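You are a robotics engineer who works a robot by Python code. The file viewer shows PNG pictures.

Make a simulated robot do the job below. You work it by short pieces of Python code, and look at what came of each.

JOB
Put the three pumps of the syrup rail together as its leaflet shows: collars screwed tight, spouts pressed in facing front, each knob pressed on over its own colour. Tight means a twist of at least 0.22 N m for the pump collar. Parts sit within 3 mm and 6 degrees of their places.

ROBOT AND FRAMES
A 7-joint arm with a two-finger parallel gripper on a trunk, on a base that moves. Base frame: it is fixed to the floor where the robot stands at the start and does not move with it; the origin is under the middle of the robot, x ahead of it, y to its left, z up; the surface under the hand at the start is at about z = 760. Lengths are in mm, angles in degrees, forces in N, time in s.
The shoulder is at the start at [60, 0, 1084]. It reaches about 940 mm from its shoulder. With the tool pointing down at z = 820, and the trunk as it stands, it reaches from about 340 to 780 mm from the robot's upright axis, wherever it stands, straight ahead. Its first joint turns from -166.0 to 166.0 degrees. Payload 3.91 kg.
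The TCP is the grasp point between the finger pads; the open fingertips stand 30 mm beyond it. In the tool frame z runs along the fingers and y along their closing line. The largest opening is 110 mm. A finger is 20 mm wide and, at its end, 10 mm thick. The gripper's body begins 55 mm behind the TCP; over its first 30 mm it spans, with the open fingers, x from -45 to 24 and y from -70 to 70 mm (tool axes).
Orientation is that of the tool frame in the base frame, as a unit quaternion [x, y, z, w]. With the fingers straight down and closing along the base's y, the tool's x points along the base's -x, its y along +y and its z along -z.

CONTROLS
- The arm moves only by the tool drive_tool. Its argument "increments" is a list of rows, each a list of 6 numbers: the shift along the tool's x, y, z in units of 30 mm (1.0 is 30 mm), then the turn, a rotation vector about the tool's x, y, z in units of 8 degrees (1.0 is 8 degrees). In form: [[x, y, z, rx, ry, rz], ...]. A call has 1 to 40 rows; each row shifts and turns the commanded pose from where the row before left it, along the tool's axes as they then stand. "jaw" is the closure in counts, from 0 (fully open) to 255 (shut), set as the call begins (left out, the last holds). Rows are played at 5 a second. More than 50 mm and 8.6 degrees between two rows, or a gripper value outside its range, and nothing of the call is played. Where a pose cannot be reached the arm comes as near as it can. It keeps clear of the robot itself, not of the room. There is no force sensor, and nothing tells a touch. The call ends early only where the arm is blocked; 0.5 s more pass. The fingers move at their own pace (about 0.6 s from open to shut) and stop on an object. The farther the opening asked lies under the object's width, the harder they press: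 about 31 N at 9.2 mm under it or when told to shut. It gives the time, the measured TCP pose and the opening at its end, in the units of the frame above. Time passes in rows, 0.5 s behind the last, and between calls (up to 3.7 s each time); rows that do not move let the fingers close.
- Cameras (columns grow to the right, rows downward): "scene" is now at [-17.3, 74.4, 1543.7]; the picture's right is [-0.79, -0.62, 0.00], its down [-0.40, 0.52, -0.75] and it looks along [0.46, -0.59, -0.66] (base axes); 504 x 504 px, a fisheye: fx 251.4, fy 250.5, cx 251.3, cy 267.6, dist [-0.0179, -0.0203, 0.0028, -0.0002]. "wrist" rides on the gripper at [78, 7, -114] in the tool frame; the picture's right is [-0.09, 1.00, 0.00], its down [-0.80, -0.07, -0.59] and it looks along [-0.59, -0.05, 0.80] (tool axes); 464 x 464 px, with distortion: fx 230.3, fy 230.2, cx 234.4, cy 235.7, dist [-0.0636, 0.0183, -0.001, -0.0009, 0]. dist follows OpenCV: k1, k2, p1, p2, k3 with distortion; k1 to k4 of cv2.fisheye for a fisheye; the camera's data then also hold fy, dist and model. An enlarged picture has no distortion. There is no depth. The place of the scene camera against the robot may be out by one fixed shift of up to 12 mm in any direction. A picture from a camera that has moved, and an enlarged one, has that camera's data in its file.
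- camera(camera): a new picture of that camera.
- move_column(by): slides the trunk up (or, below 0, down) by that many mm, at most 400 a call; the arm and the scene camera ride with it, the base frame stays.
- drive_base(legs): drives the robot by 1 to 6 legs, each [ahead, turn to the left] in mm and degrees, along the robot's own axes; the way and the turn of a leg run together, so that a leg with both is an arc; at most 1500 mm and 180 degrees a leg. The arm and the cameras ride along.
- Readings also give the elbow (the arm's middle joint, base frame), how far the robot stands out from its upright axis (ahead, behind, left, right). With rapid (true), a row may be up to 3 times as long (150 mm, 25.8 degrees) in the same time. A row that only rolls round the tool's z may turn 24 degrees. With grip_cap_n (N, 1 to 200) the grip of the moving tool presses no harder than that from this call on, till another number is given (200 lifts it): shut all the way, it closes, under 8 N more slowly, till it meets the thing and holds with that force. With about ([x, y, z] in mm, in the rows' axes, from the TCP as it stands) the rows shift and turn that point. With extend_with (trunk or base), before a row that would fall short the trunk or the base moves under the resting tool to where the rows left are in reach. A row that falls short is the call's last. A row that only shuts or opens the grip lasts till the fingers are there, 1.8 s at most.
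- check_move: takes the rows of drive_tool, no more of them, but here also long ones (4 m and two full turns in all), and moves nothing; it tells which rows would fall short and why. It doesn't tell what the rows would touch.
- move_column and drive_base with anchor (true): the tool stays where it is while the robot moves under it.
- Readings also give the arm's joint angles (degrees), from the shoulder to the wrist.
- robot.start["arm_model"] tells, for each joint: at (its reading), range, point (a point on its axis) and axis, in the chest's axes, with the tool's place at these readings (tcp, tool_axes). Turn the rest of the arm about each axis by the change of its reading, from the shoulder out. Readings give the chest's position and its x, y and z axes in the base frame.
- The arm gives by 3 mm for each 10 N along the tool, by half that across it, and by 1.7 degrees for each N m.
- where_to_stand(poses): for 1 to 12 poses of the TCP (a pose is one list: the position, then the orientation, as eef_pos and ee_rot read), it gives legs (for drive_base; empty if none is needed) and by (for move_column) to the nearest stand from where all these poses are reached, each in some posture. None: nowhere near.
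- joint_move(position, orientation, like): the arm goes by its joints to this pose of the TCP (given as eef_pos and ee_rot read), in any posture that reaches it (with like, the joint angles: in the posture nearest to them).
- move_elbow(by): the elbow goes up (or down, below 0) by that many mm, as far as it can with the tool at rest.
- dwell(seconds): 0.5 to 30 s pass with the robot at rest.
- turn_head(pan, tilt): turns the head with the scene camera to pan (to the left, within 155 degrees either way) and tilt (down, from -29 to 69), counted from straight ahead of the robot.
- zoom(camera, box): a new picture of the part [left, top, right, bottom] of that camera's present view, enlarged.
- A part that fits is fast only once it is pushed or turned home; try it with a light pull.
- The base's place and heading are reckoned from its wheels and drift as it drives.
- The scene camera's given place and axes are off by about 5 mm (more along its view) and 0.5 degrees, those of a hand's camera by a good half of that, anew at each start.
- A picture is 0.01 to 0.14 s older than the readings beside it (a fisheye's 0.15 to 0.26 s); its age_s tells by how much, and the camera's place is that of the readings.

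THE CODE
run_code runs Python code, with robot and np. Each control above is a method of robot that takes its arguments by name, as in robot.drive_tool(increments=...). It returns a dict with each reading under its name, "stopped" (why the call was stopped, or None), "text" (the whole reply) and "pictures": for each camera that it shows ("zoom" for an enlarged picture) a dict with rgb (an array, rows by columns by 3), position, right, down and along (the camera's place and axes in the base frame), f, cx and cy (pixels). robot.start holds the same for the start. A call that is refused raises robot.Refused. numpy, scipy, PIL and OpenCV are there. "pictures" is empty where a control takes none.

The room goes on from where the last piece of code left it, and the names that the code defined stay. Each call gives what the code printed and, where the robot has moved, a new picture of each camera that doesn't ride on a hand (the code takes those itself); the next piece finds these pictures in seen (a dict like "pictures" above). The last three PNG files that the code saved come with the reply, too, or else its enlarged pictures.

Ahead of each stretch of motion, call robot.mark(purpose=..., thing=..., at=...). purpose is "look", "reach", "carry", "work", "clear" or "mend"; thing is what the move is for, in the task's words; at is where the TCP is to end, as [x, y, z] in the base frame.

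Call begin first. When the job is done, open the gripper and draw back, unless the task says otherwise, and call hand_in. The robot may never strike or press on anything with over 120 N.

Request:
begin()

```text
The code runs in /workdir/runs/start0.
time: 0.0
eef_pos: [478.3, -44.4, 1164.8]
ee_rot: [0.001, 1.0, 0.0, 0.0]
opening: 110.2
joint angles: [53.5, 10.1, 53.5, 104.1, -8.6, 70.0, 2.5]
elbow: [136.8, -51.7, 1456.9]
trunk travel left (down, up): [-529.0, 81.0]
robot x, y, heading: [2.6, 0.4, -0.2]
stands out: [524.0, 250.0, 258.0, 258.0]
chest position: [-0.9, -0.4, 1085.0]
chest axes: [[1.0, 0.0, 0.0], [0.0, 1.0, 0.0], [0.0, 0.0, 1.0]]
head pan, tilt: [-52.0, 41.0]
at 0 s; pictures: scene
```

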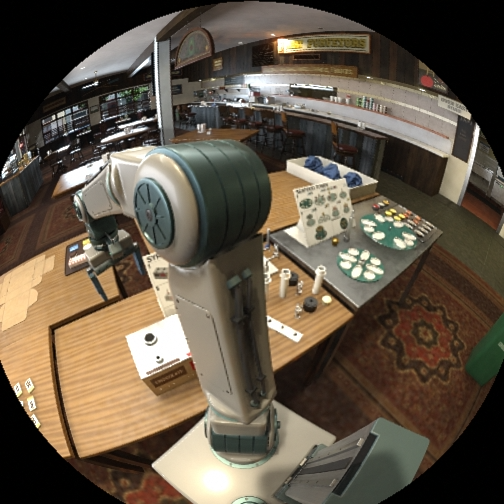

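```python
print({k:(v if k!='pictures' else list(v)) for k,v in robot.start.items()})
r=robot.camera(camera='wrist')
print(r['text'])
from PIL import Image
p=r['pictures']['wrist']
print({k:v for k,v in p.items() if k!='rgb'})
Image.fromarray(p['rgb']).resize((928,928),Image.LANCZOS).save('w0.png')
r=robot.camera(camera='scene')
p=r['pictures']['scene']
print({k:v for k,v in p.items() if k!='rgb'})
Image.fromarray(p['rgb']).resize((1008,1008),Image.LANCZOS).save('s0.png')
```

```text
{'stopped': None, 'text': 'time: 0.0\neef_pos: [478.3, -44.4, 1164.8]\nee_rot: [0.001, 1.0, 0.0, 0.0]\nopening: 110.2\njoint angles: [53.5, 10.1, 53.5, 104.1, -8.6, 70.0, 2.5]\nelbow: [136.8, -51.7, 1456.9]\ntrunk travel left (down, up): [-529.0, 81.0]\nrobot x, y, heading: [2.6, 0.4, -0.2]\nstands out: [524.0, 250.0, 258.0, 258.0]\nchest position: [-0.9, -0.4, 1085.0]\nchest axes: [[1.0, 0.0, 0.0], [0.0, 1.0, 0.0], [0.0, 0.0, 1.0]]\nhead pan, tilt: [-52.0, 41.0]', 'time': 0.0, 'eef_pos': [478.3, -44.4, 1164.8], 'ee_rot': [0.001, 1.0, 0.0, 0.0], 'opening': 110.2, 'joint angles': [53.5, 10.1, 53.5, 104.1, -8.6, 70.0, 2.5], 'elbow': [136.8, -51.7, 1456.9], 'trunk travel left (down, up)': [-529.0, 81.0], 'robot x, y, heading': [2.6, 0.4, -0.2], 'stands out': [524.0, 250.0, 258.0, 258.0], 'chest position': [-0.9, -0.4, 1085.0], 'chest axes': [[1.0, 0.0, 0.0], [0.0, 1.0, 0.0], [0.0, 0.0, 1.0]], 'head pan, tilt': [-52.0, 41.0], 'pictures': ['scene', 'wrist'], 'arm_model': {'at': [53.53, 10.09, 53.51, 104.12, -8.62, 70.04, 2.52], 'range': [[-164.0, 164.0], [-84.0, 118.0], [-147.0, 147.0], [2.0, 147.0], [-164.0, 164.0], [-115.0, 115.0], [-172.0, 172.0]], 'point': [[60.0, 0.0, -159.9], [60.0, 0.0, 0.1], [71.8, -16.1, 112.3], [137.1, -53.3, 370.2], [255.3, -53.8, 367.2], [478.8, -44.0, 286.0], [478.8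, -44.0, 216.0]], 'axis': [[0.0, 0.0, -1.0], [0.8042, 0.5944, 0.0001], [0.1041, -0.141, 0.9845], [0.0077, 0.99, 0.1409], [0.9391, 0.0413, -0.3412], [-0.0439, 0.999, 0.0], [0.0002, 0.0, -1.0]], 'slides': [False, False, False, False, False, False, False], 'tcp': [478.8, -44.0, 81.0], 'tool_axes': [[-1.0, 0.0, -0.0002], [0.0, 1.0, 0.0], [0.0002, 0.0, -1.0]]}}
taken
{'position': array([ 401.3,  -36.4, 1277.9]), 'right': array([0.0871, 0.9962, 0.001 ]), 'down': array([ 0.8014, -0.0707,  0.5939]), 'along': array([ 0.5918, -0.0509, -0.8045]), 'f': 230.3, 'cx': 234.4, 'cy': 235.7, 'fy': 230.2, 'dist': array([-0.0636,  0.0183, -0.001 , -0.0009,  0.    ]), 'model': 'radial', 'age_s': 0.091}
{'position': array([ -17.3,   74.4, 1543.7]), 'right': array([-7.881e-01, -6.156e-01,  1.000e-04]), 'down': array([-0.4041,  0.5172, -0.7544]), 'along': array([ 0.4644, -0.5946, -0.6564]), 'f': 251.4, 'cx': 251.3, 'cy': 267.6, 'fy': 250.5, 'dist': array([-0.0179, -0.0203,  0.0028, -0.0002]), 'model': 'fisheye', 'age_s': 0.201}
at 0 s; pictures: w0.png, s0.png
```

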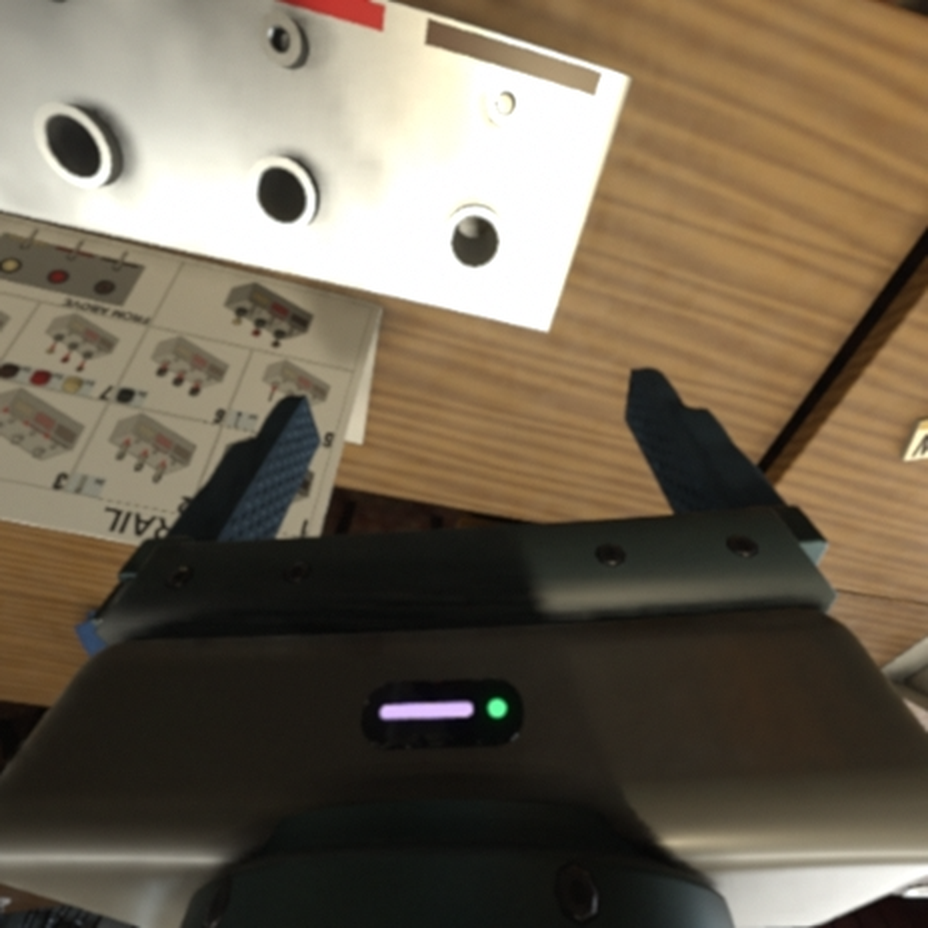

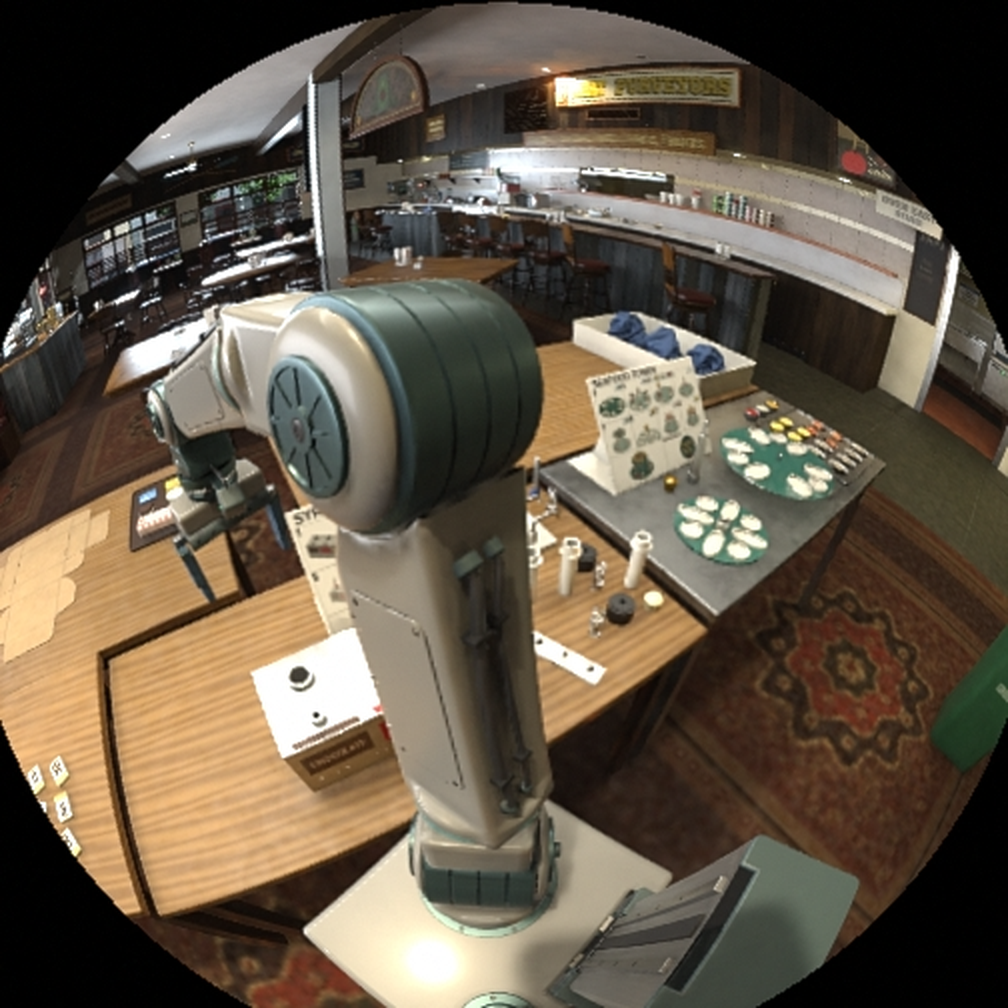

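```python
def zoom(cam,box,name=None,rot=0,size=None):
    r=robot.zoom(camera=cam,box=box)
    p=r['pictures']['zoom']
    im=Image.fromarray(p['rgb'])
    if size: im=im.resize((size,int(size*im.height/im.width)),Image.LANCZOS)
    if rot: im=im.rotate(rot,expand=True)
    if name: im.save(name)
    return p
p=zoom('wrist',[0,90,200,290],'z1.png',rot=180,size=1000)
print(p['rgb'].shape,{k:v for k,v in p.items() if k!='rgb'})
p=zoom('scene',[250,220,360,350],'z2.png',size=900)
p=zoom('scene',[110,240,220,400],'z3.png',size=700)
```

```text
(464, 464, 3) {'position': array([ 401.3,  -36.4, 1277.9]), 'right': array([0.0871, 0.9962, 0.001 ]), 'down': array([ 0.8014, -0.0707,  0.5939]), 'along': array([ 0.5918, -0.0509, -0.8045]), 'f': 503.4, 'cx': 539.3, 'cy': 336.7, 'age_s': 0.091}
at 0 s; pictures: z1.png, z2.png, z3.png
```

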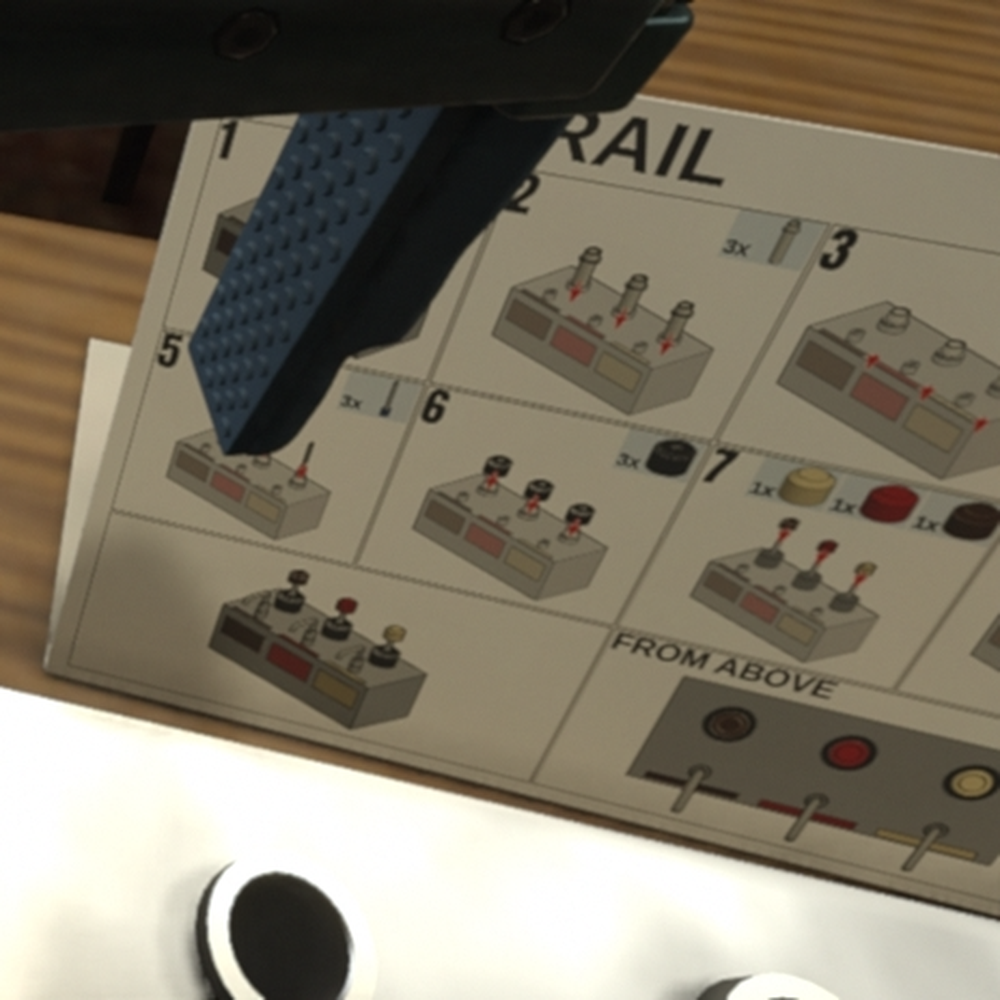

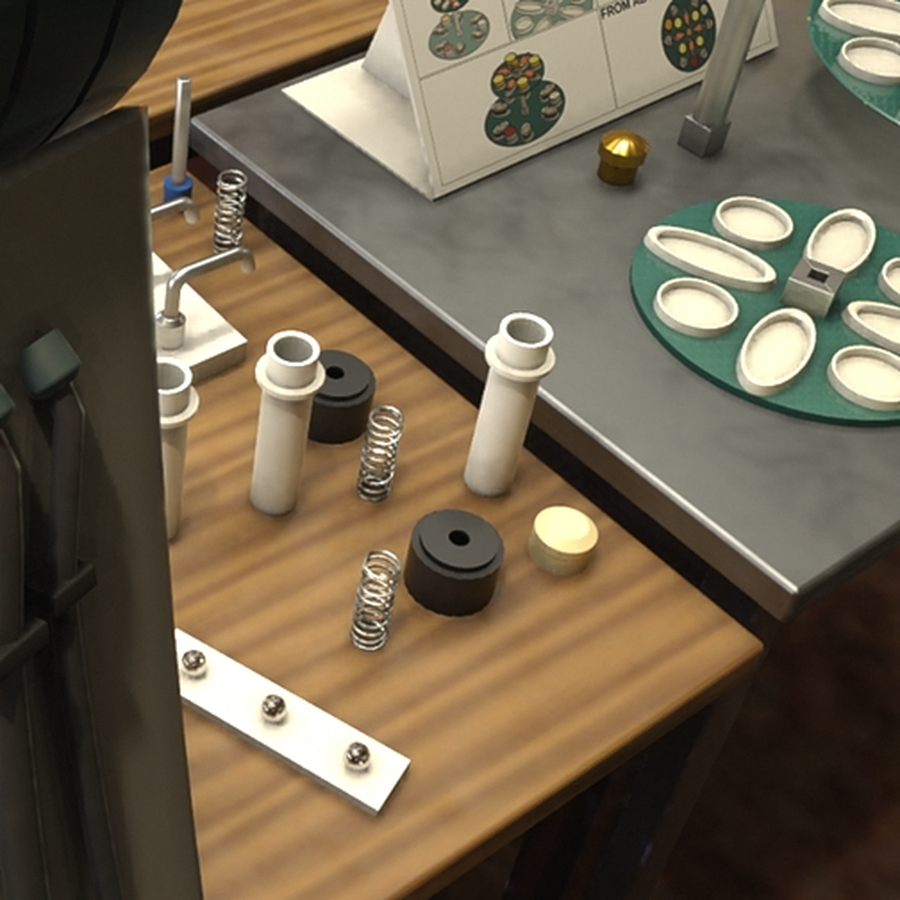

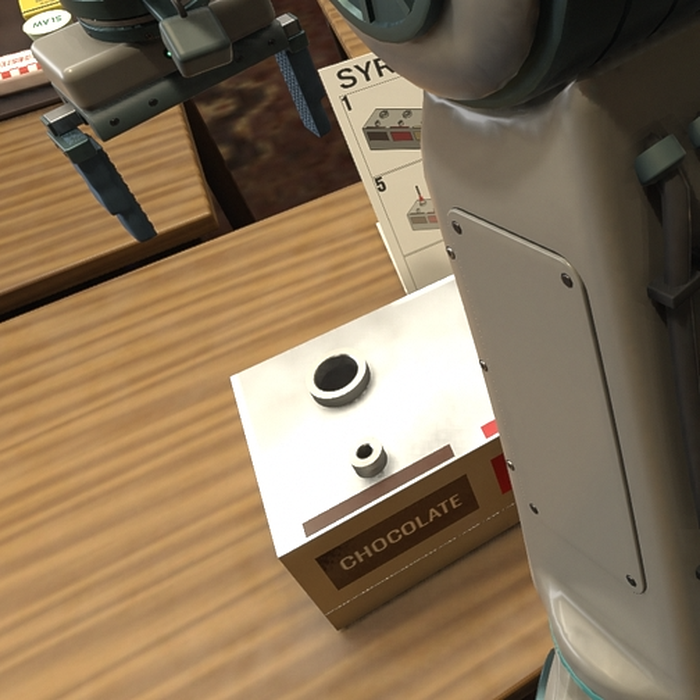

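```python
import cv2, pickle
from scipy.spatial.transform import Rotation as Rot
np.set_printoptions(precision=1,suppress=True)
def ray(p,u,v):
    f=p['f']; fy=p.get('fy',f)
    if 'model' in p and p.get('dist') is not None:
        K=np.array([[f,0,p['cx']],[0,fy,p['cy']],[0,0,1.]])
        pt=np.array([[[u,v]]],float)
        if p['model']=='fisheye':
            xd=(u-p['cx'])/f; yd=(v-p['cy'])/fy; rd=np.hypot(xd,yd); k=p['dist']; th=rd
            for i in range(30):
                th=rd/(1+k[0]*th**2+k[1]*th**4+k[2]*th**6+k[3]*th**8)
            d=np.array([np.sin(th)*xd/max(rd,1e-9),np.sin(th)*yd/max(rd,1e-9),np.cos(th)])
        else:
            q=cv2.undistortPointsIter(pt,K,np.array(p['dist'],float),None,None,(3,100,1e-9))[0,0]
            d=np.array([q[0],q[1],1])
    else:
        d=np.array([(u-p['cx'])/f,(v-p['cy'])/fy,1])
    w=d[0]*np.array(p['right'])+d[1]*np.array(p['down'])+d[2]*np.array(p['along'])
    return np.array(p['position'],float),w/np.linalg.norm(w)
def onz(p,u,v,z):
    o,d=ray(p,u,v); return o+d*(z-o[2])/d[2]
def proj(p,X):
    X=np.atleast_2d(np.array(X,float))-p['position']
    c=np.stack([X@p['right'],X@p['down'],X@p['along']],1)
    f=p['f']; fy=p.get('fy',f)
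    if 'model' in p:
        k=p['dist']
        if p['model']=='fisheye':
            r=np.hypot(c[:,0],c[:,1]); th=np.arctan2(r,c[:,2]); rd=th*(1+k[0]*th**2+k[1]*th**4+k[2]*th**6+k[3]*th**8)
            x=c[:,0]/r*rd; y=c[:,1]/r*rd
        else:
            x0=c[:,0]/c[:,2]; y0=c[:,1]/c[:,2]; r2=x0**2+y0**2; g=1+k[0]*r2+k[1]*r2**2+k[4]*r2**3
            x=x0*g+2*k[2]*x0*y0+k[3]*(r2+2*x0**2); y=y0*g+k[2]*(r2+2*y0**2)+2*k[3]*x0*y0
    else:
        x=c[:,0]/c[:,2]; y=c[:,1]/c[:,2]
    return np.stack([x*f+p['cx'],y*fy+p['cy']],1).squeeze()
def tri(rays):
    A=np.zeros((3,3)); b=np.zeros(3)
    for o,d in rays:
        M=np.eye(3)-np.outer(d,d); A+=M; b+=M@o
    X=np.linalg.solve(A,b)
    return X,[np.linalg.norm(np.cross(X-o,d)) for o,d in rays]
W0=robot.camera(camera='wrist')['pictures']['wrist']; S0=robot.camera(camera='scene')['pictures']['scene']
Z2=zoom('scene',[250,220,360,350]); Z3=zoom('scene',[110,240,220,400])
print(Z2['rgb'].shape,Z3['rgb'].shape,{k:v for k,v in Z2.items() if k!='rgb'})
s2=Z2['rgb'].shape[1]/900; s3=Z3['rgb'].shape[1]/700
def sc(u,v,s): return ((u+.5)*s-.5,(v+.5)*s-.5)
for n,(u,v) in dict(cylA=(172,525),cylB=(274,497),cylC=(488,478),collar1=(450,588),collar2=(337,420),spring1=(369,638),spring2=(374,490),knobY=(560,556),ball1=(357,760),ball2=(273,712),ball3=(193,666),corner=(765,645),spring3=(228,245),plunger=(177,210),spoutbase=(170,345)).items():
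    print(n,onz(Z2,*sc(u,v,s2),760))
print('rail')
for n,a,b in [('hole',(339,375),(474,238)),('small',(365,451),(504,102)),('cornerB',(231,377),(549,330)),('cornerF',(281,557),(629,76))]:
    print(n,tri([ray(Z3,*sc(*a,s3)),ray(W0,*sc(*b,.5))]))
```

```text
(504, 504, 3) (504, 504, 3) {'position': array([ -17.3,   74.4, 1543.7]), 'right': array([-0.8, -0.6,  0. ]), 'down': array([-0.4,  0.5, -0.8]), 'along': array([ 0.5, -0.6, -0.7]), 'f': 875.5, 'cx': 41.8, 'cy': 180.9, 'age_s': 0.201}
cylA [ 360.6 -514.3  760. ]
cylB [ 320.7 -577.3  760. ]
cylC [ 214.6 -682.6  760. ]
collar1 [ 189.6 -580.   760. ]
collar2 [ 325.4 -667.9  760. ]
spring1 [ 210.5 -513.5  760. ]
spring2 [ 270.6 -624.7  760. ]
knobY [ 145.7 -648.1  760. ]
ball1 [ 172.  -432.9  760. ]
ball2 [ 228.  -430.8  760. ]
ball3 [ 284.5 -428.9  760. ]
corner [  15.  -659.4  760. ]
spring3 [ 499.1 -788.1  760. ]
plunger [ 558.8 -801.3  760. ]
spoutbase [ 465.7 -660.   760. ]
rail
hole (array([457.7, -38.2, 928.1]), [np.float64(0.6335614222614347), np.float64(0.6335614222614141)])
small (array([383.5, -13.2, 932.5]), [np.float64(0.24985777638129789), np.float64(0.24985777638133896)])
cornerB (array([530.1,  15.2, 921.7]), [np.float64(0.5863792311340724), np.float64(0.5863792311340869)])
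cornerF (array([375.5,  66. , 913.6]), [np.float64(0.4599805841391671), np.float64(0.459980584139125)])
at 0 s; pictures: 009_zoom.png, 010_zoom.png
```

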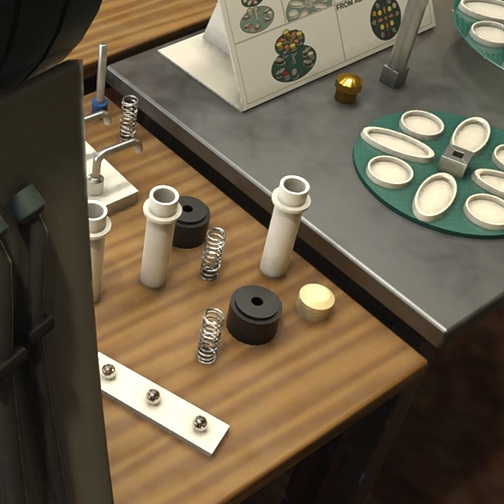

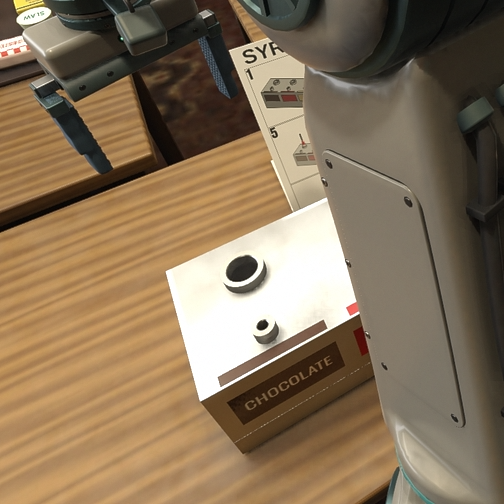

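```python
for z in (860,880,900,920):
    print(z,[onz(S0,*sc(u,v,.5),z) for u,v in [(488,900),(305,935),(670,878),(545,800),(412,845)]])
print('edge',[onz(S0,*sc(u,v,.5),760) for u,v in [(155,917),(400,822),(552,738),(706,630),(107,655),(300,573)]])
print([onz(W0,*sc(u,v,.5),928) for u,v in [(474,238),(284,192),(78,145),(504,102),(281,38)]])
p=zoom('scene',[130,350,450,503],'z1.png',size=1000)
p=zoom('scene',[250,280,450,480],'z2.png',size=900)
```

```text
860 [array([ 46.8,  23.3, 860. ]), array([182.1, 235.4, 860. ]), array([-134.6, -134.7,  860. ]), array([  77.7, -141.3,  860. ]), array([174.2,  26.3, 860. ])]
880 [array([ 45. ,  24.8, 880. ]), array([176.3, 230.7, 880. ]), array([-131.2, -128.6,  880. ]), array([  75. , -134.9,  880. ]), array([168.6,  27.7, 880. ])]
900 [array([ 43.1,  26.3, 900. ]), array([170.5, 226. , 900. ]), array([-127.7, -122.5,  900. ]), array([  72.2, -128.6,  900. ]), array([163. ,  29.1, 900. ])]
920 [array([ 41.2,  27.8, 920. ]), array([164.6, 221.3, 920. ]), array([-124.3, -116.4,  920. ]), array([  69.4, -122.3,  920. ]), array([157.4,  30.5, 920. ])]
edge [array([396.7, 483.5, 760. ]), array([243.1,   2.5, 760. ]), array([ 149.4, -273.7,  760. ]), array([  21.3, -659. ,  760. ]), array([1007.3,  276.4,  760. ]), array([ 826.6, -241.7,  760. ])]
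[array([457.9, -37.6, 928. ]), array([ 417.7, -160.9,  928. ]), array([ 377.9, -285.1,  928. ]), array([383.2, -13.2, 928. ]), array([ 341.8, -138.8,  928. ])]
at 0 s; pictures: z1.png, z2.png
```

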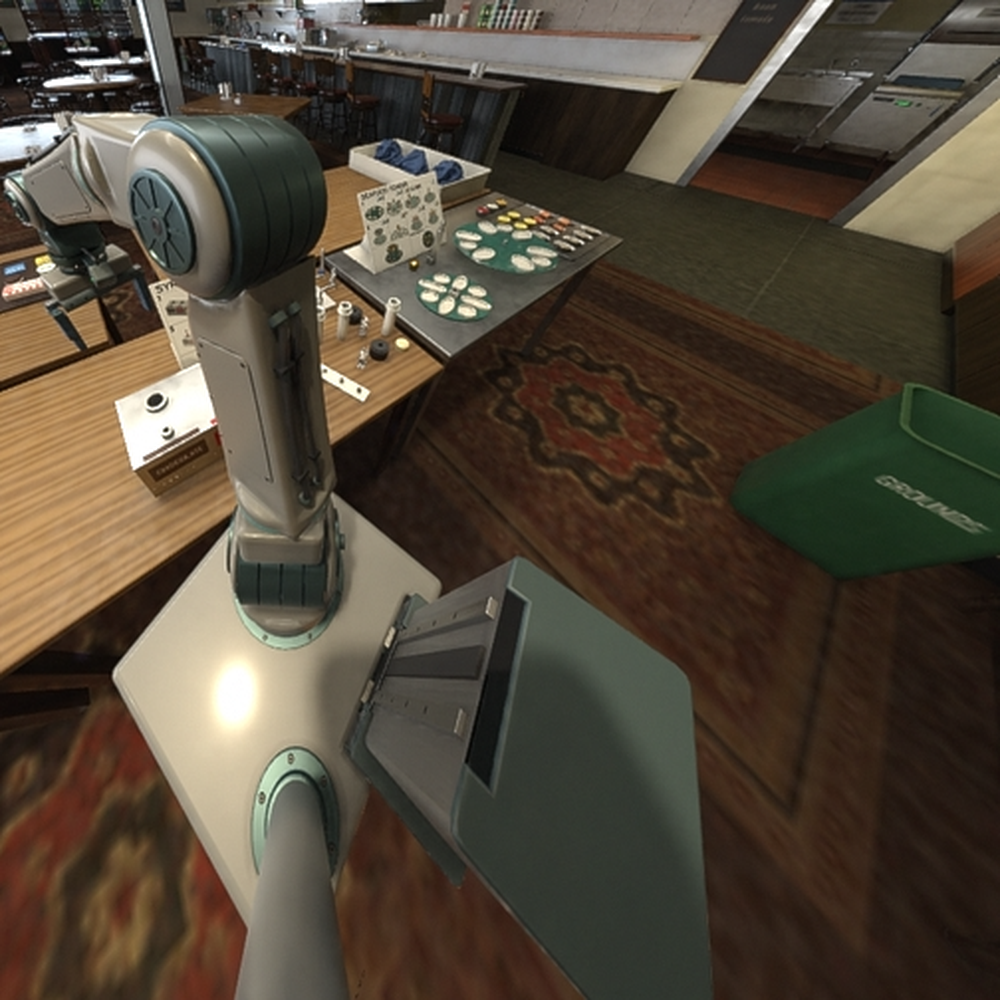

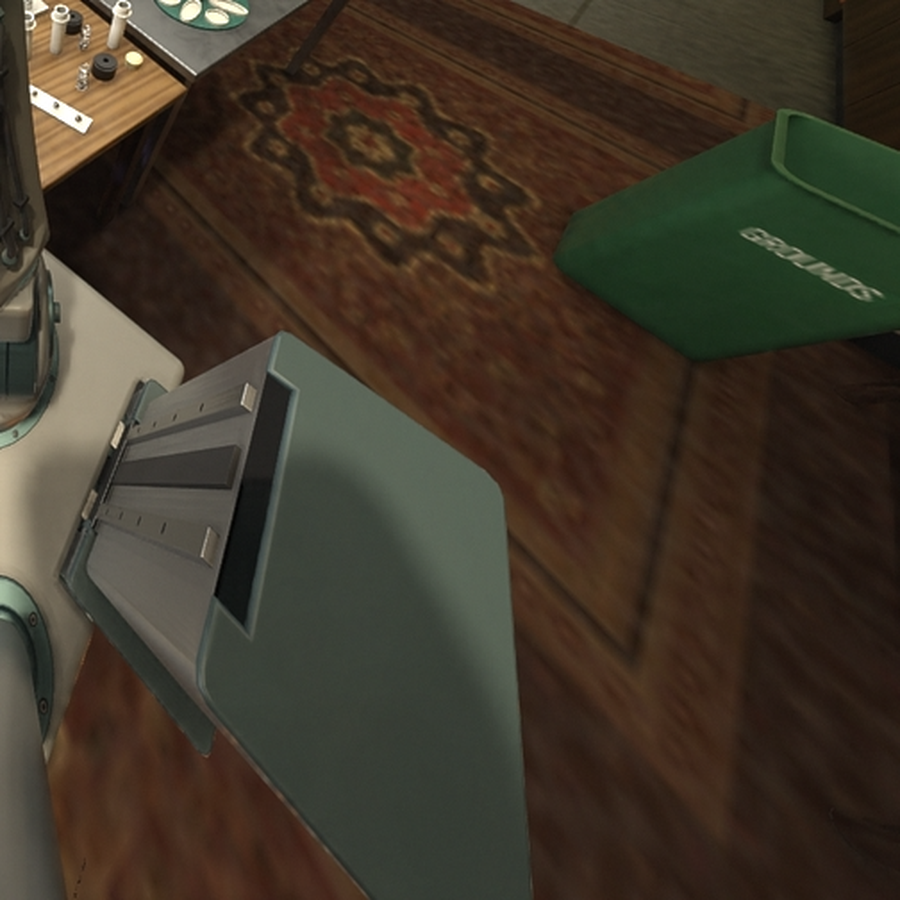

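```python
from scipy.spatial.transform import Slerp
def Rt(yaw,tilt=0,roll=0):
    # yaw about base z; tilt>0: fingers point outward (away from camera side); roll about tool x
    return Rot.from_euler('z',yaw,degrees=True)*Rot.from_matrix(np.diag([-1.,1,-1]))*Rot.from_euler('y',-tilt,degrees=True)*Rot.from_euler('x',roll,degrees=True)
ST={'p':np.array(robot.start['eef_pos']),'R':Rot.from_quat(robot.start['ee_rot']),'last':robot.start}
LOG=[]
def plan(wps,p0=None,R0=None,acc=450.):
    # wps: (pos,R,speed mm/s,blend mm)
    p0=ST['p'] if p0 is None else p0; R0=ST['R'] if R0 is None else R0
    P=[np.array(p0,float)]+[np.array(w[0],float) for w in wps]; Rs=[R0]
    for w in wps: Rs.append(w[1] if w[1] is not None else Rs[-1])
    V=[w[2] if len(w)>2 else 220 for w in wps]; B=[w[3] if len(w)>3 else 0 for w in wps]
    n=len(wps); sl=Slerp(np.arange(n+1),Rot.concatenate(Rs))
    L=[max(np.linalg.norm(P[i+1]-P[i]),np.degrees((Rs[i].inv()*Rs[i+1]).magnitude())*2,1e-6) for i in range(n)]
    def at(t):
        i=min(int(t),n-1); return P[i]+(P[i+1]-P[i])*(t-i), sl(min(t,n))
    pts=[];t0=0
    for i in range(n):
        b=min(B[i],.5*L[i],.5*L[i+1]) if i<n-1 else 0
        t1=i+1-b/L[i]
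        for t in np.linspace(t0,t1,max(8,int(L[i]/2)),endpoint=False): pts.append((*at(t),V[i]))
        if b>0:
            t2=i+1+b/L[i+1]; (a,Ra),(c,Rc)=at(t1),at(t2); Rm=Rs[i+1]
            ra=(Rm.inv()*Ra).as_rotvec(); rc=(Rm.inv()*Rc).as_rotvec()
            for s in np.linspace(0,1,24,endpoint=False):
                pts.append(((1-s)**2*a+2*s*(1-s)*P[i+1]+s*s*c, Rm*Rot.from_rotvec((1-s)**2*ra+s*s*rc),V[i] if s<.5 else V[i+1]))
            t0=t2
        else: t0=i+1
    pts.append((P[-1],Rs[-1],V[-1]))
    X=np.array([q[0] for q in pts]); RR=Rot.concatenate([q[1] for q in pts]); vm=np.array([q[2] for q in pts],float)
    ds=np.maximum(np.maximum(np.linalg.norm(np.diff(X,axis=0),axis=1),np.degrees((RR[:-1].inv()*RR[1:]).magnitude())*5.6),1e-6)
    v=vm.copy(); v[0]=min(v[0],15); v[-1]=min(v[-1],10)
    for i in range(1,len(v)): v[i]=min(v[i],np.sqrt(v[i-1]**2+2*acc*ds[i-1]))
    for i in range(len(v)-2,-1,-1): v[i]=min(v[i],np.sqrt(v[i+1]**2+2*acc*ds[i]))
    T=np.r_[0,np.cumsum(2*ds/(v[:-1]+v[1:]))]
    N=max(1,int(np.ceil(T[-1]/.2))); ts=np.linspace(0,T[-1],N+1); ts[-1]=T[-1]
    Xs=np.stack([np.interp(ts,T,X[:,k]) for k in range(3)],1); Rq=Slerp(T,RR)(ts)
    rows=[list(np.r_[Rq[i].inv().apply(Xs[i+1]-Xs[i])/30,np.degrees((Rq[i].inv()*Rq[i+1]).as_rotvec())/8].round(5)) for i in range(N)]
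    return [[float(x) for x in r] for r in rows],P[-1],Rs[-1]
def report(r):
    ST['last']=r
    pm=np.array(r['eef_pos']); Rm=Rot.from_quat(r['ee_rot'])
    print('t',r['time'],'pos',pm,'err',np.round(pm-ST['p'],1),'roterr',np.array2string(np.degrees((Rm*ST['R'].inv()).as_rotvec()),precision=2),'open',r['opening'],'stop',r['stopped'],'q',r['joint angles'])
    LOG.append((ST['p'].copy(),ST['R'],pm,Rm,r['opening']))
def jawc(mm): return int(round(np.clip(255*(1-mm/110.),0,255)))
def go(wps,open_mm=None,pre=0,post=0,**kw):
    rows,p,R=plan(wps); rows=[[0.]*6]*pre+rows+[[0.]*6]*post
    if open_mm is not None: kw['jaw']=jawc(open_mm)
    assert len(rows)<=40,len(rows)
    r=robot.drive_tool(increments=rows,**kw)
    ST['p'],ST['R']=p,R; report(r)
    if r['stopped']: print(r['text'])
    return r
def check(wps,p0=None,R0=None):
    rows,p,R=plan(wps); r=robot.check_move(increments=rows); print(len(rows),r['text']); return r
print(Rt(0,20).apply([0,0,1]))
wp=[([360,-514,1165],Rt(-30),220)]
check(wp)
```

```text
[ 0.3  0.  -0.9]
14 every row is in reach
at 0 s; pictures: scene
```

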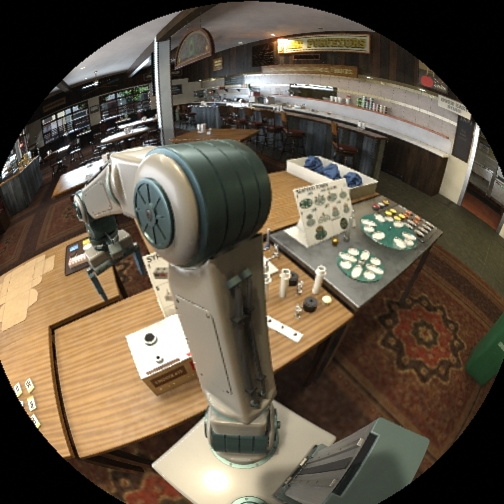

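```python
robot.mark(purpose='reach',thing='pump cylinder',at=[360,-514,1165])
r=go(wp)
print(r['text'])
def wrist(name=None,rot=180):
    p=robot.camera(camera='wrist')['pictures']['wrist']
    if name: Image.fromarray(p['rgb']).resize((928,928),Image.LANCZOS).rotate(rot).save(name)
    return p
W1=wrist('w1.png',0); S1=robot.camera(camera='scene')['pictures']['scene']
```

```text
t 3.3 pos [ 361.5 -513.7 1164.6] err [ 1.5  0.3 -0.4] roterr [ 0.22 -0.06  0.2 ] open 110.2 stop None q [76.2, 36.7, 30.5, 63.4, -17.6, 84.3, -19.3]
time: 3.3
eef_pos: [361.5, -513.7, 1164.6]
ee_rot: [0.257, 0.966, 0.002, 0.0]
opening: 110.2
joint angles: [76.2, 36.7, 30.5, 63.4, -17.6, 84.3, -19.3]
elbow: [139.0, -241.6, 1369.7]
joints allow a turn about the tool's z of: [210.0, -170.0]
trunk travel left (down, up): [-529.0, 81.0]
robot x, y, heading: [2.6, 0.4, -0.2]
stands out: [416.0, 250.0, 258.0, 580.0]
chest position: [-1.0, -0.5, 1084.5]
chest axes: [[1.0, 0.0, 0.0001], [0.0, 1.0, 0.0], [-0.0001, 0.0, 1.0]]
head pan, tilt: [-52.0, 41.0]
at 3 s; pictures: scene, w1.png
```

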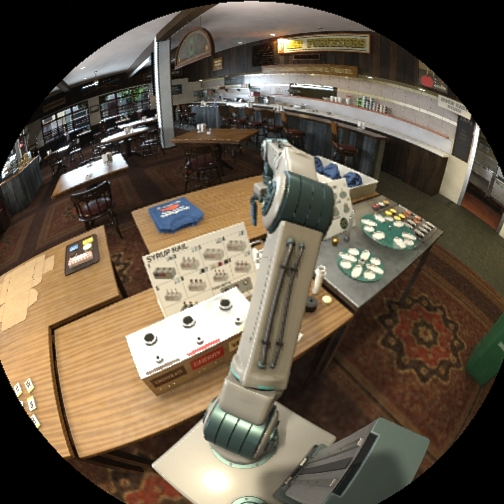

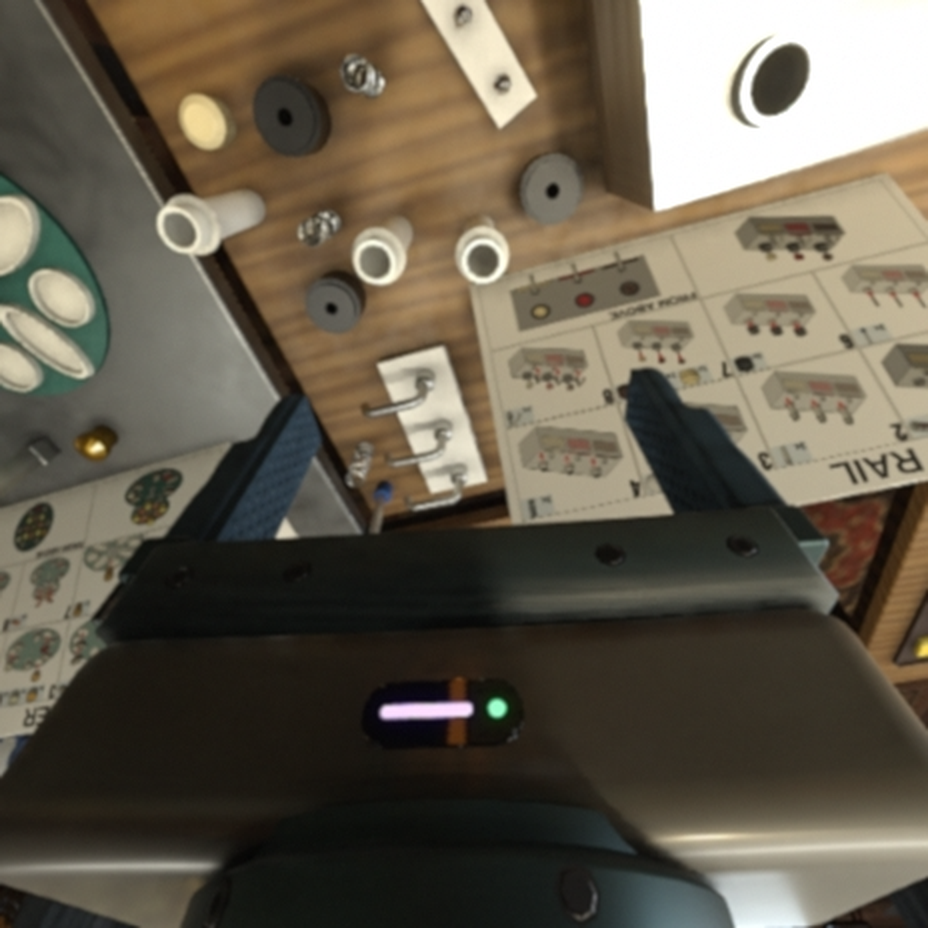

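```python
L1=zoom('scene',[138,218,222,302],'z1.png',size=1000)
L2=zoom('scene',[190,215,274,299],'z2.png',size=1000)
L3=zoom('scene',[120,270,260,410],'z3.png',size=1000)
```

```text
at 3 s; pictures: z1.png, z2.png, z3.png
```

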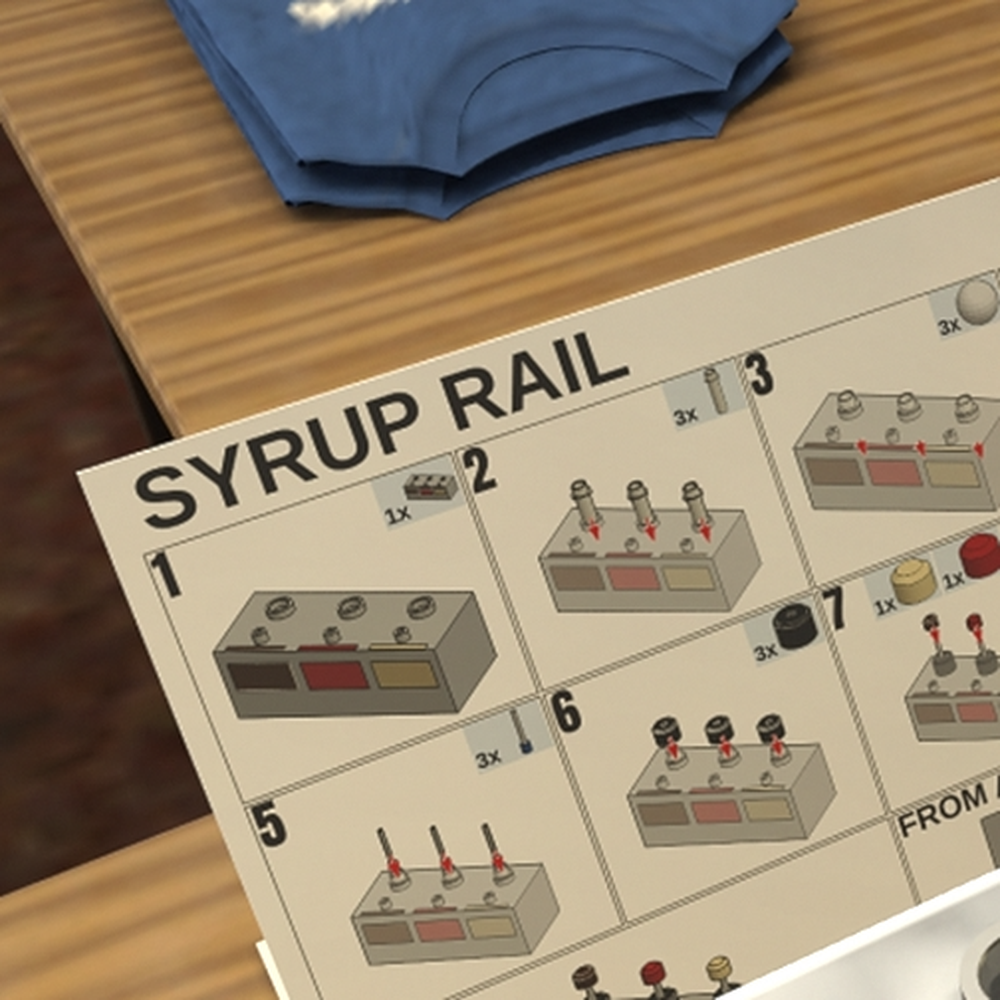

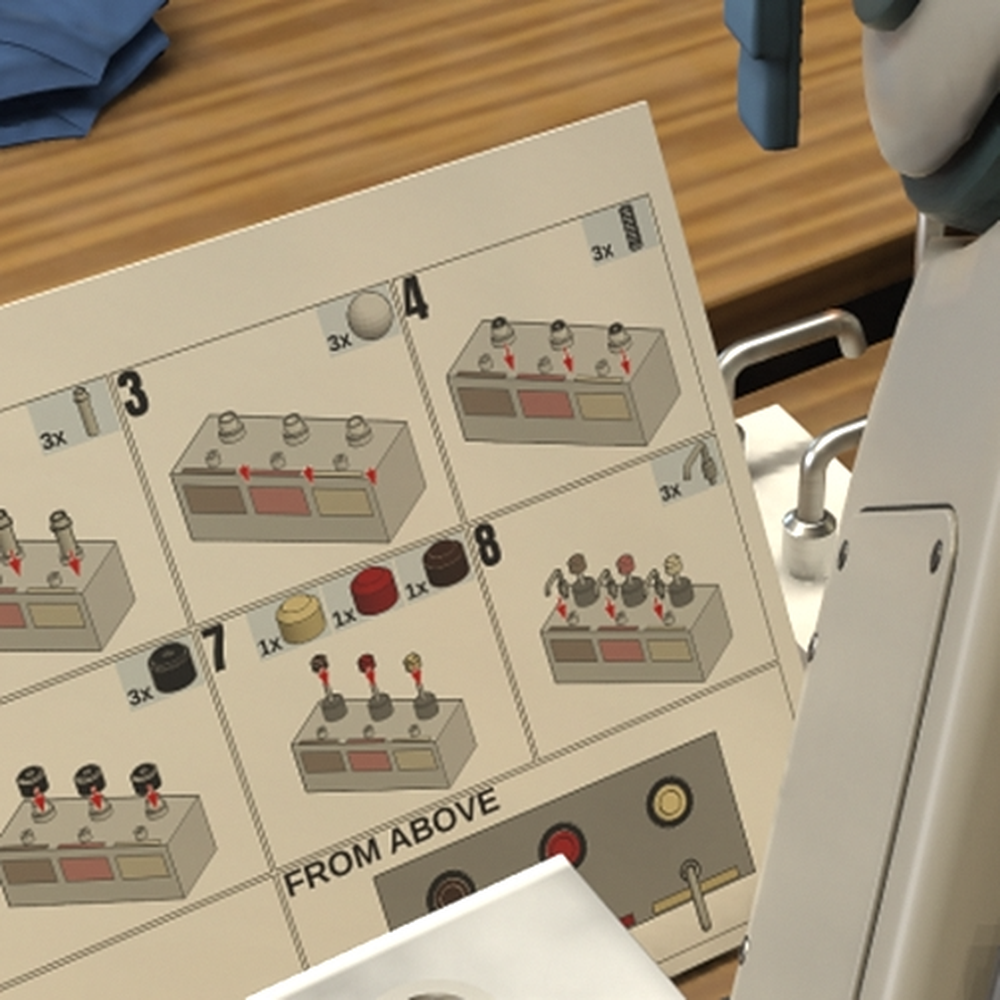

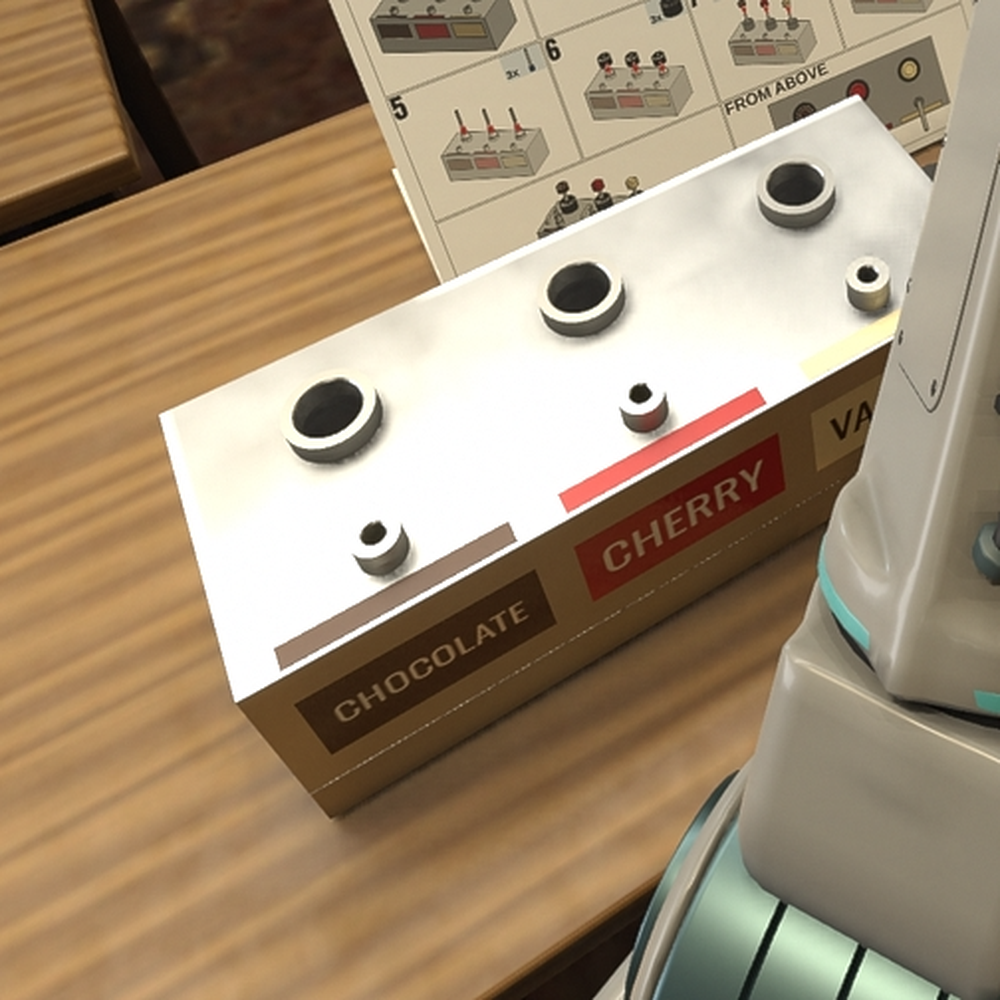

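```python
A1=zoom('wrist',[150,160,280,290],'z1.png',size=1000)
A2=zoom('wrist',[70,10,230,170],'z2.png',size=1000)
A3=zoom('wrist',[190,0,350,160],'z3.png',size=1000)
```

```text
at 3 s; pictures: z1.png, z2.png, z3.png
```

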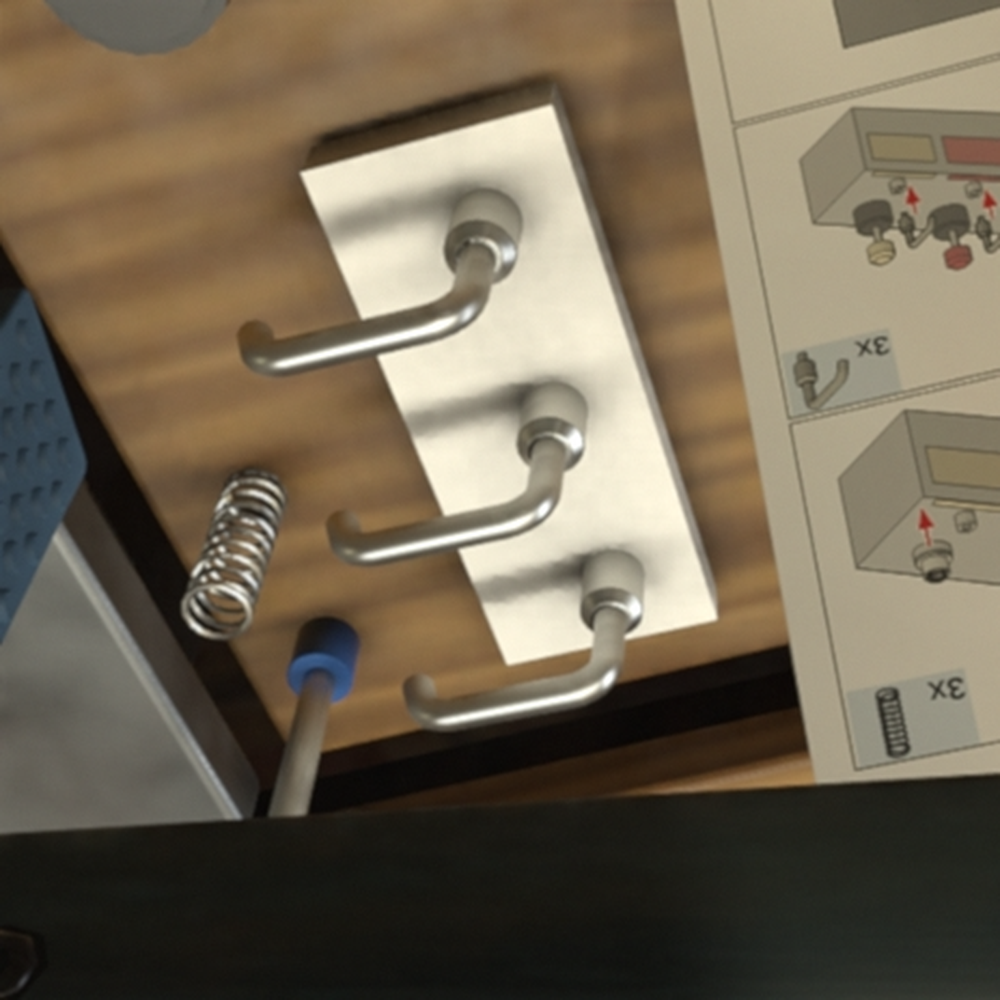

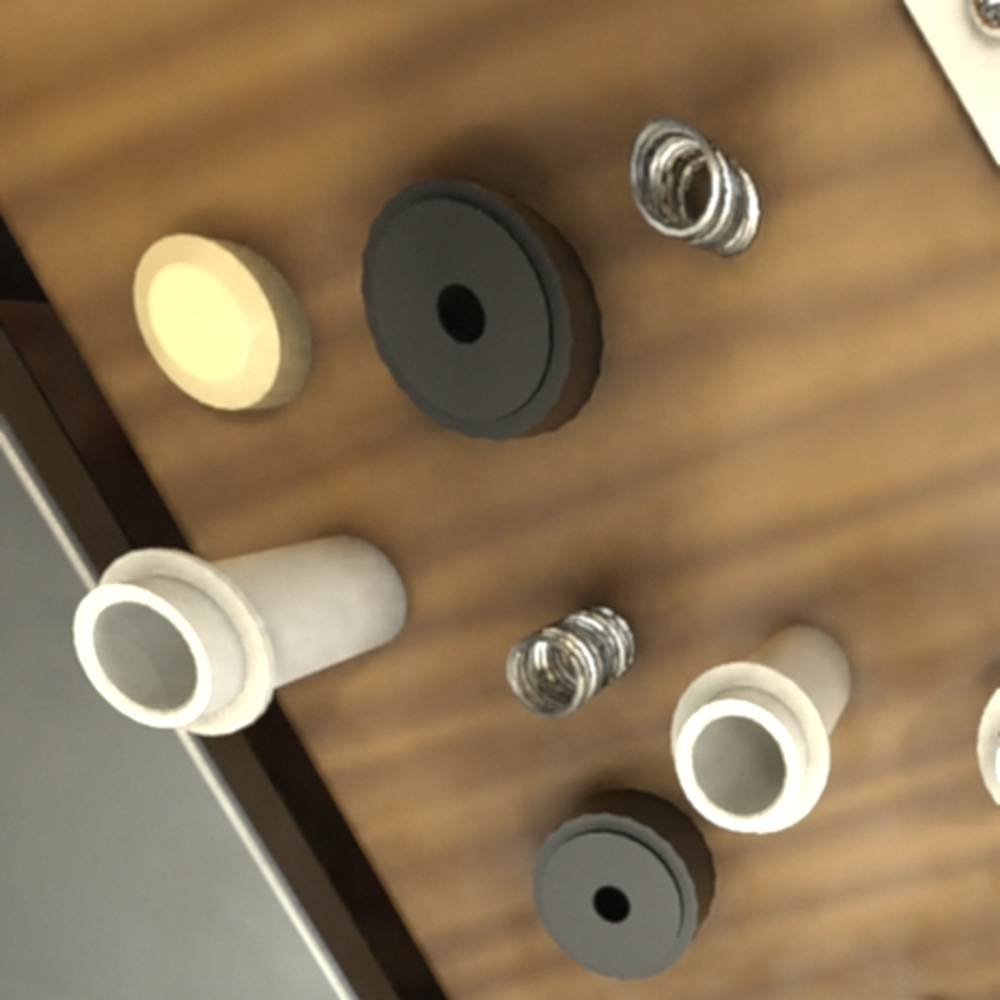

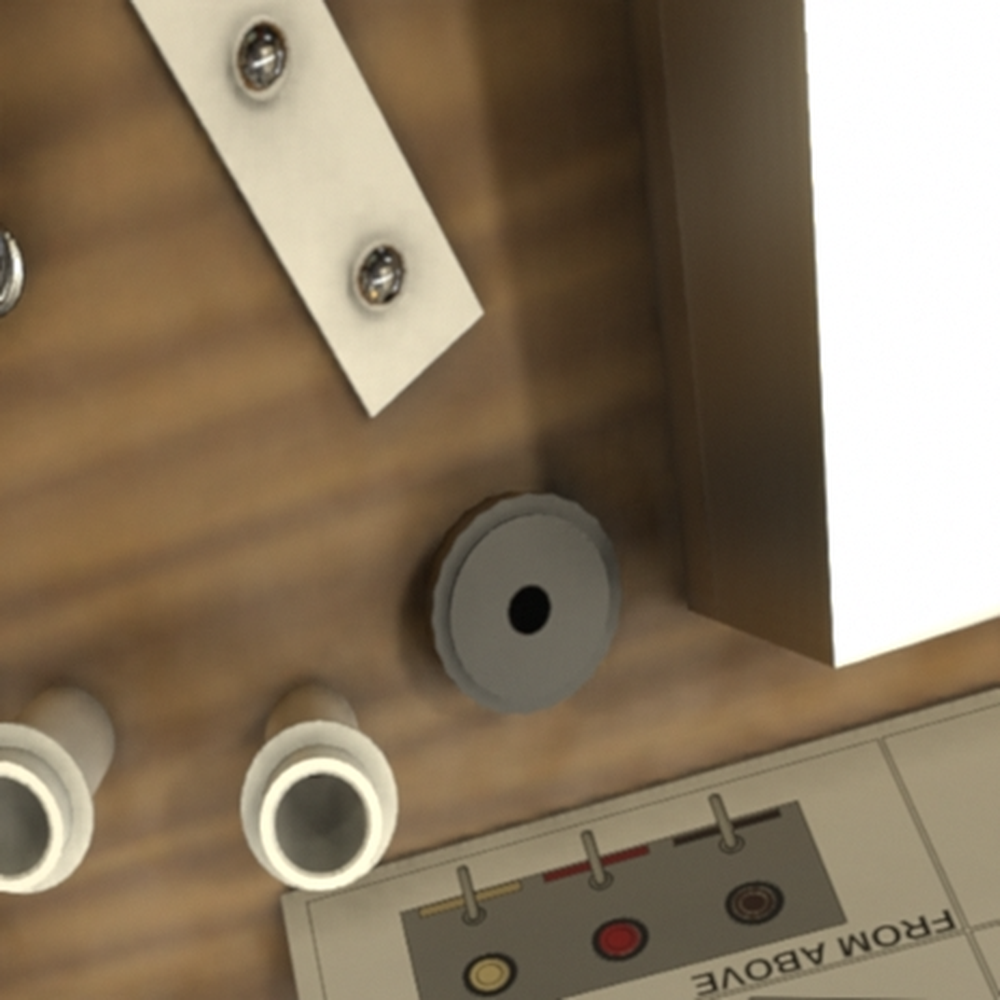

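```python
def ortho(p,z=760,xr=(0,900),yr=(-900,300),res=2):
    xs=np.arange(xr[1],xr[0],-res); ys=np.arange(yr[1],yr[0],-res)
    X,Y=np.meshgrid(xs,ys,indexing='ij'); P=np.stack([X.ravel(),Y.ravel(),np.full(X.size,z)],1)
    uv=proj(p,P).astype(np.float32); 
    d=(P-p['position']); ca=(d@p['along'])/np.linalg.norm(d,axis=1); uv[ca<.45]=-1
    return cv2.remap(p['rgb'],uv[:,0].reshape(X.shape),uv[:,1].reshape(X.shape),cv2.INTER_CUBIC)
im=np.vstack([np.hstack([ortho(S0),ortho(S1)]),np.hstack([ortho(W0),ortho(W1)])])
Image.fromarray(im).save('o.png')
```

```text
at 3 s; pictures: o.png
```

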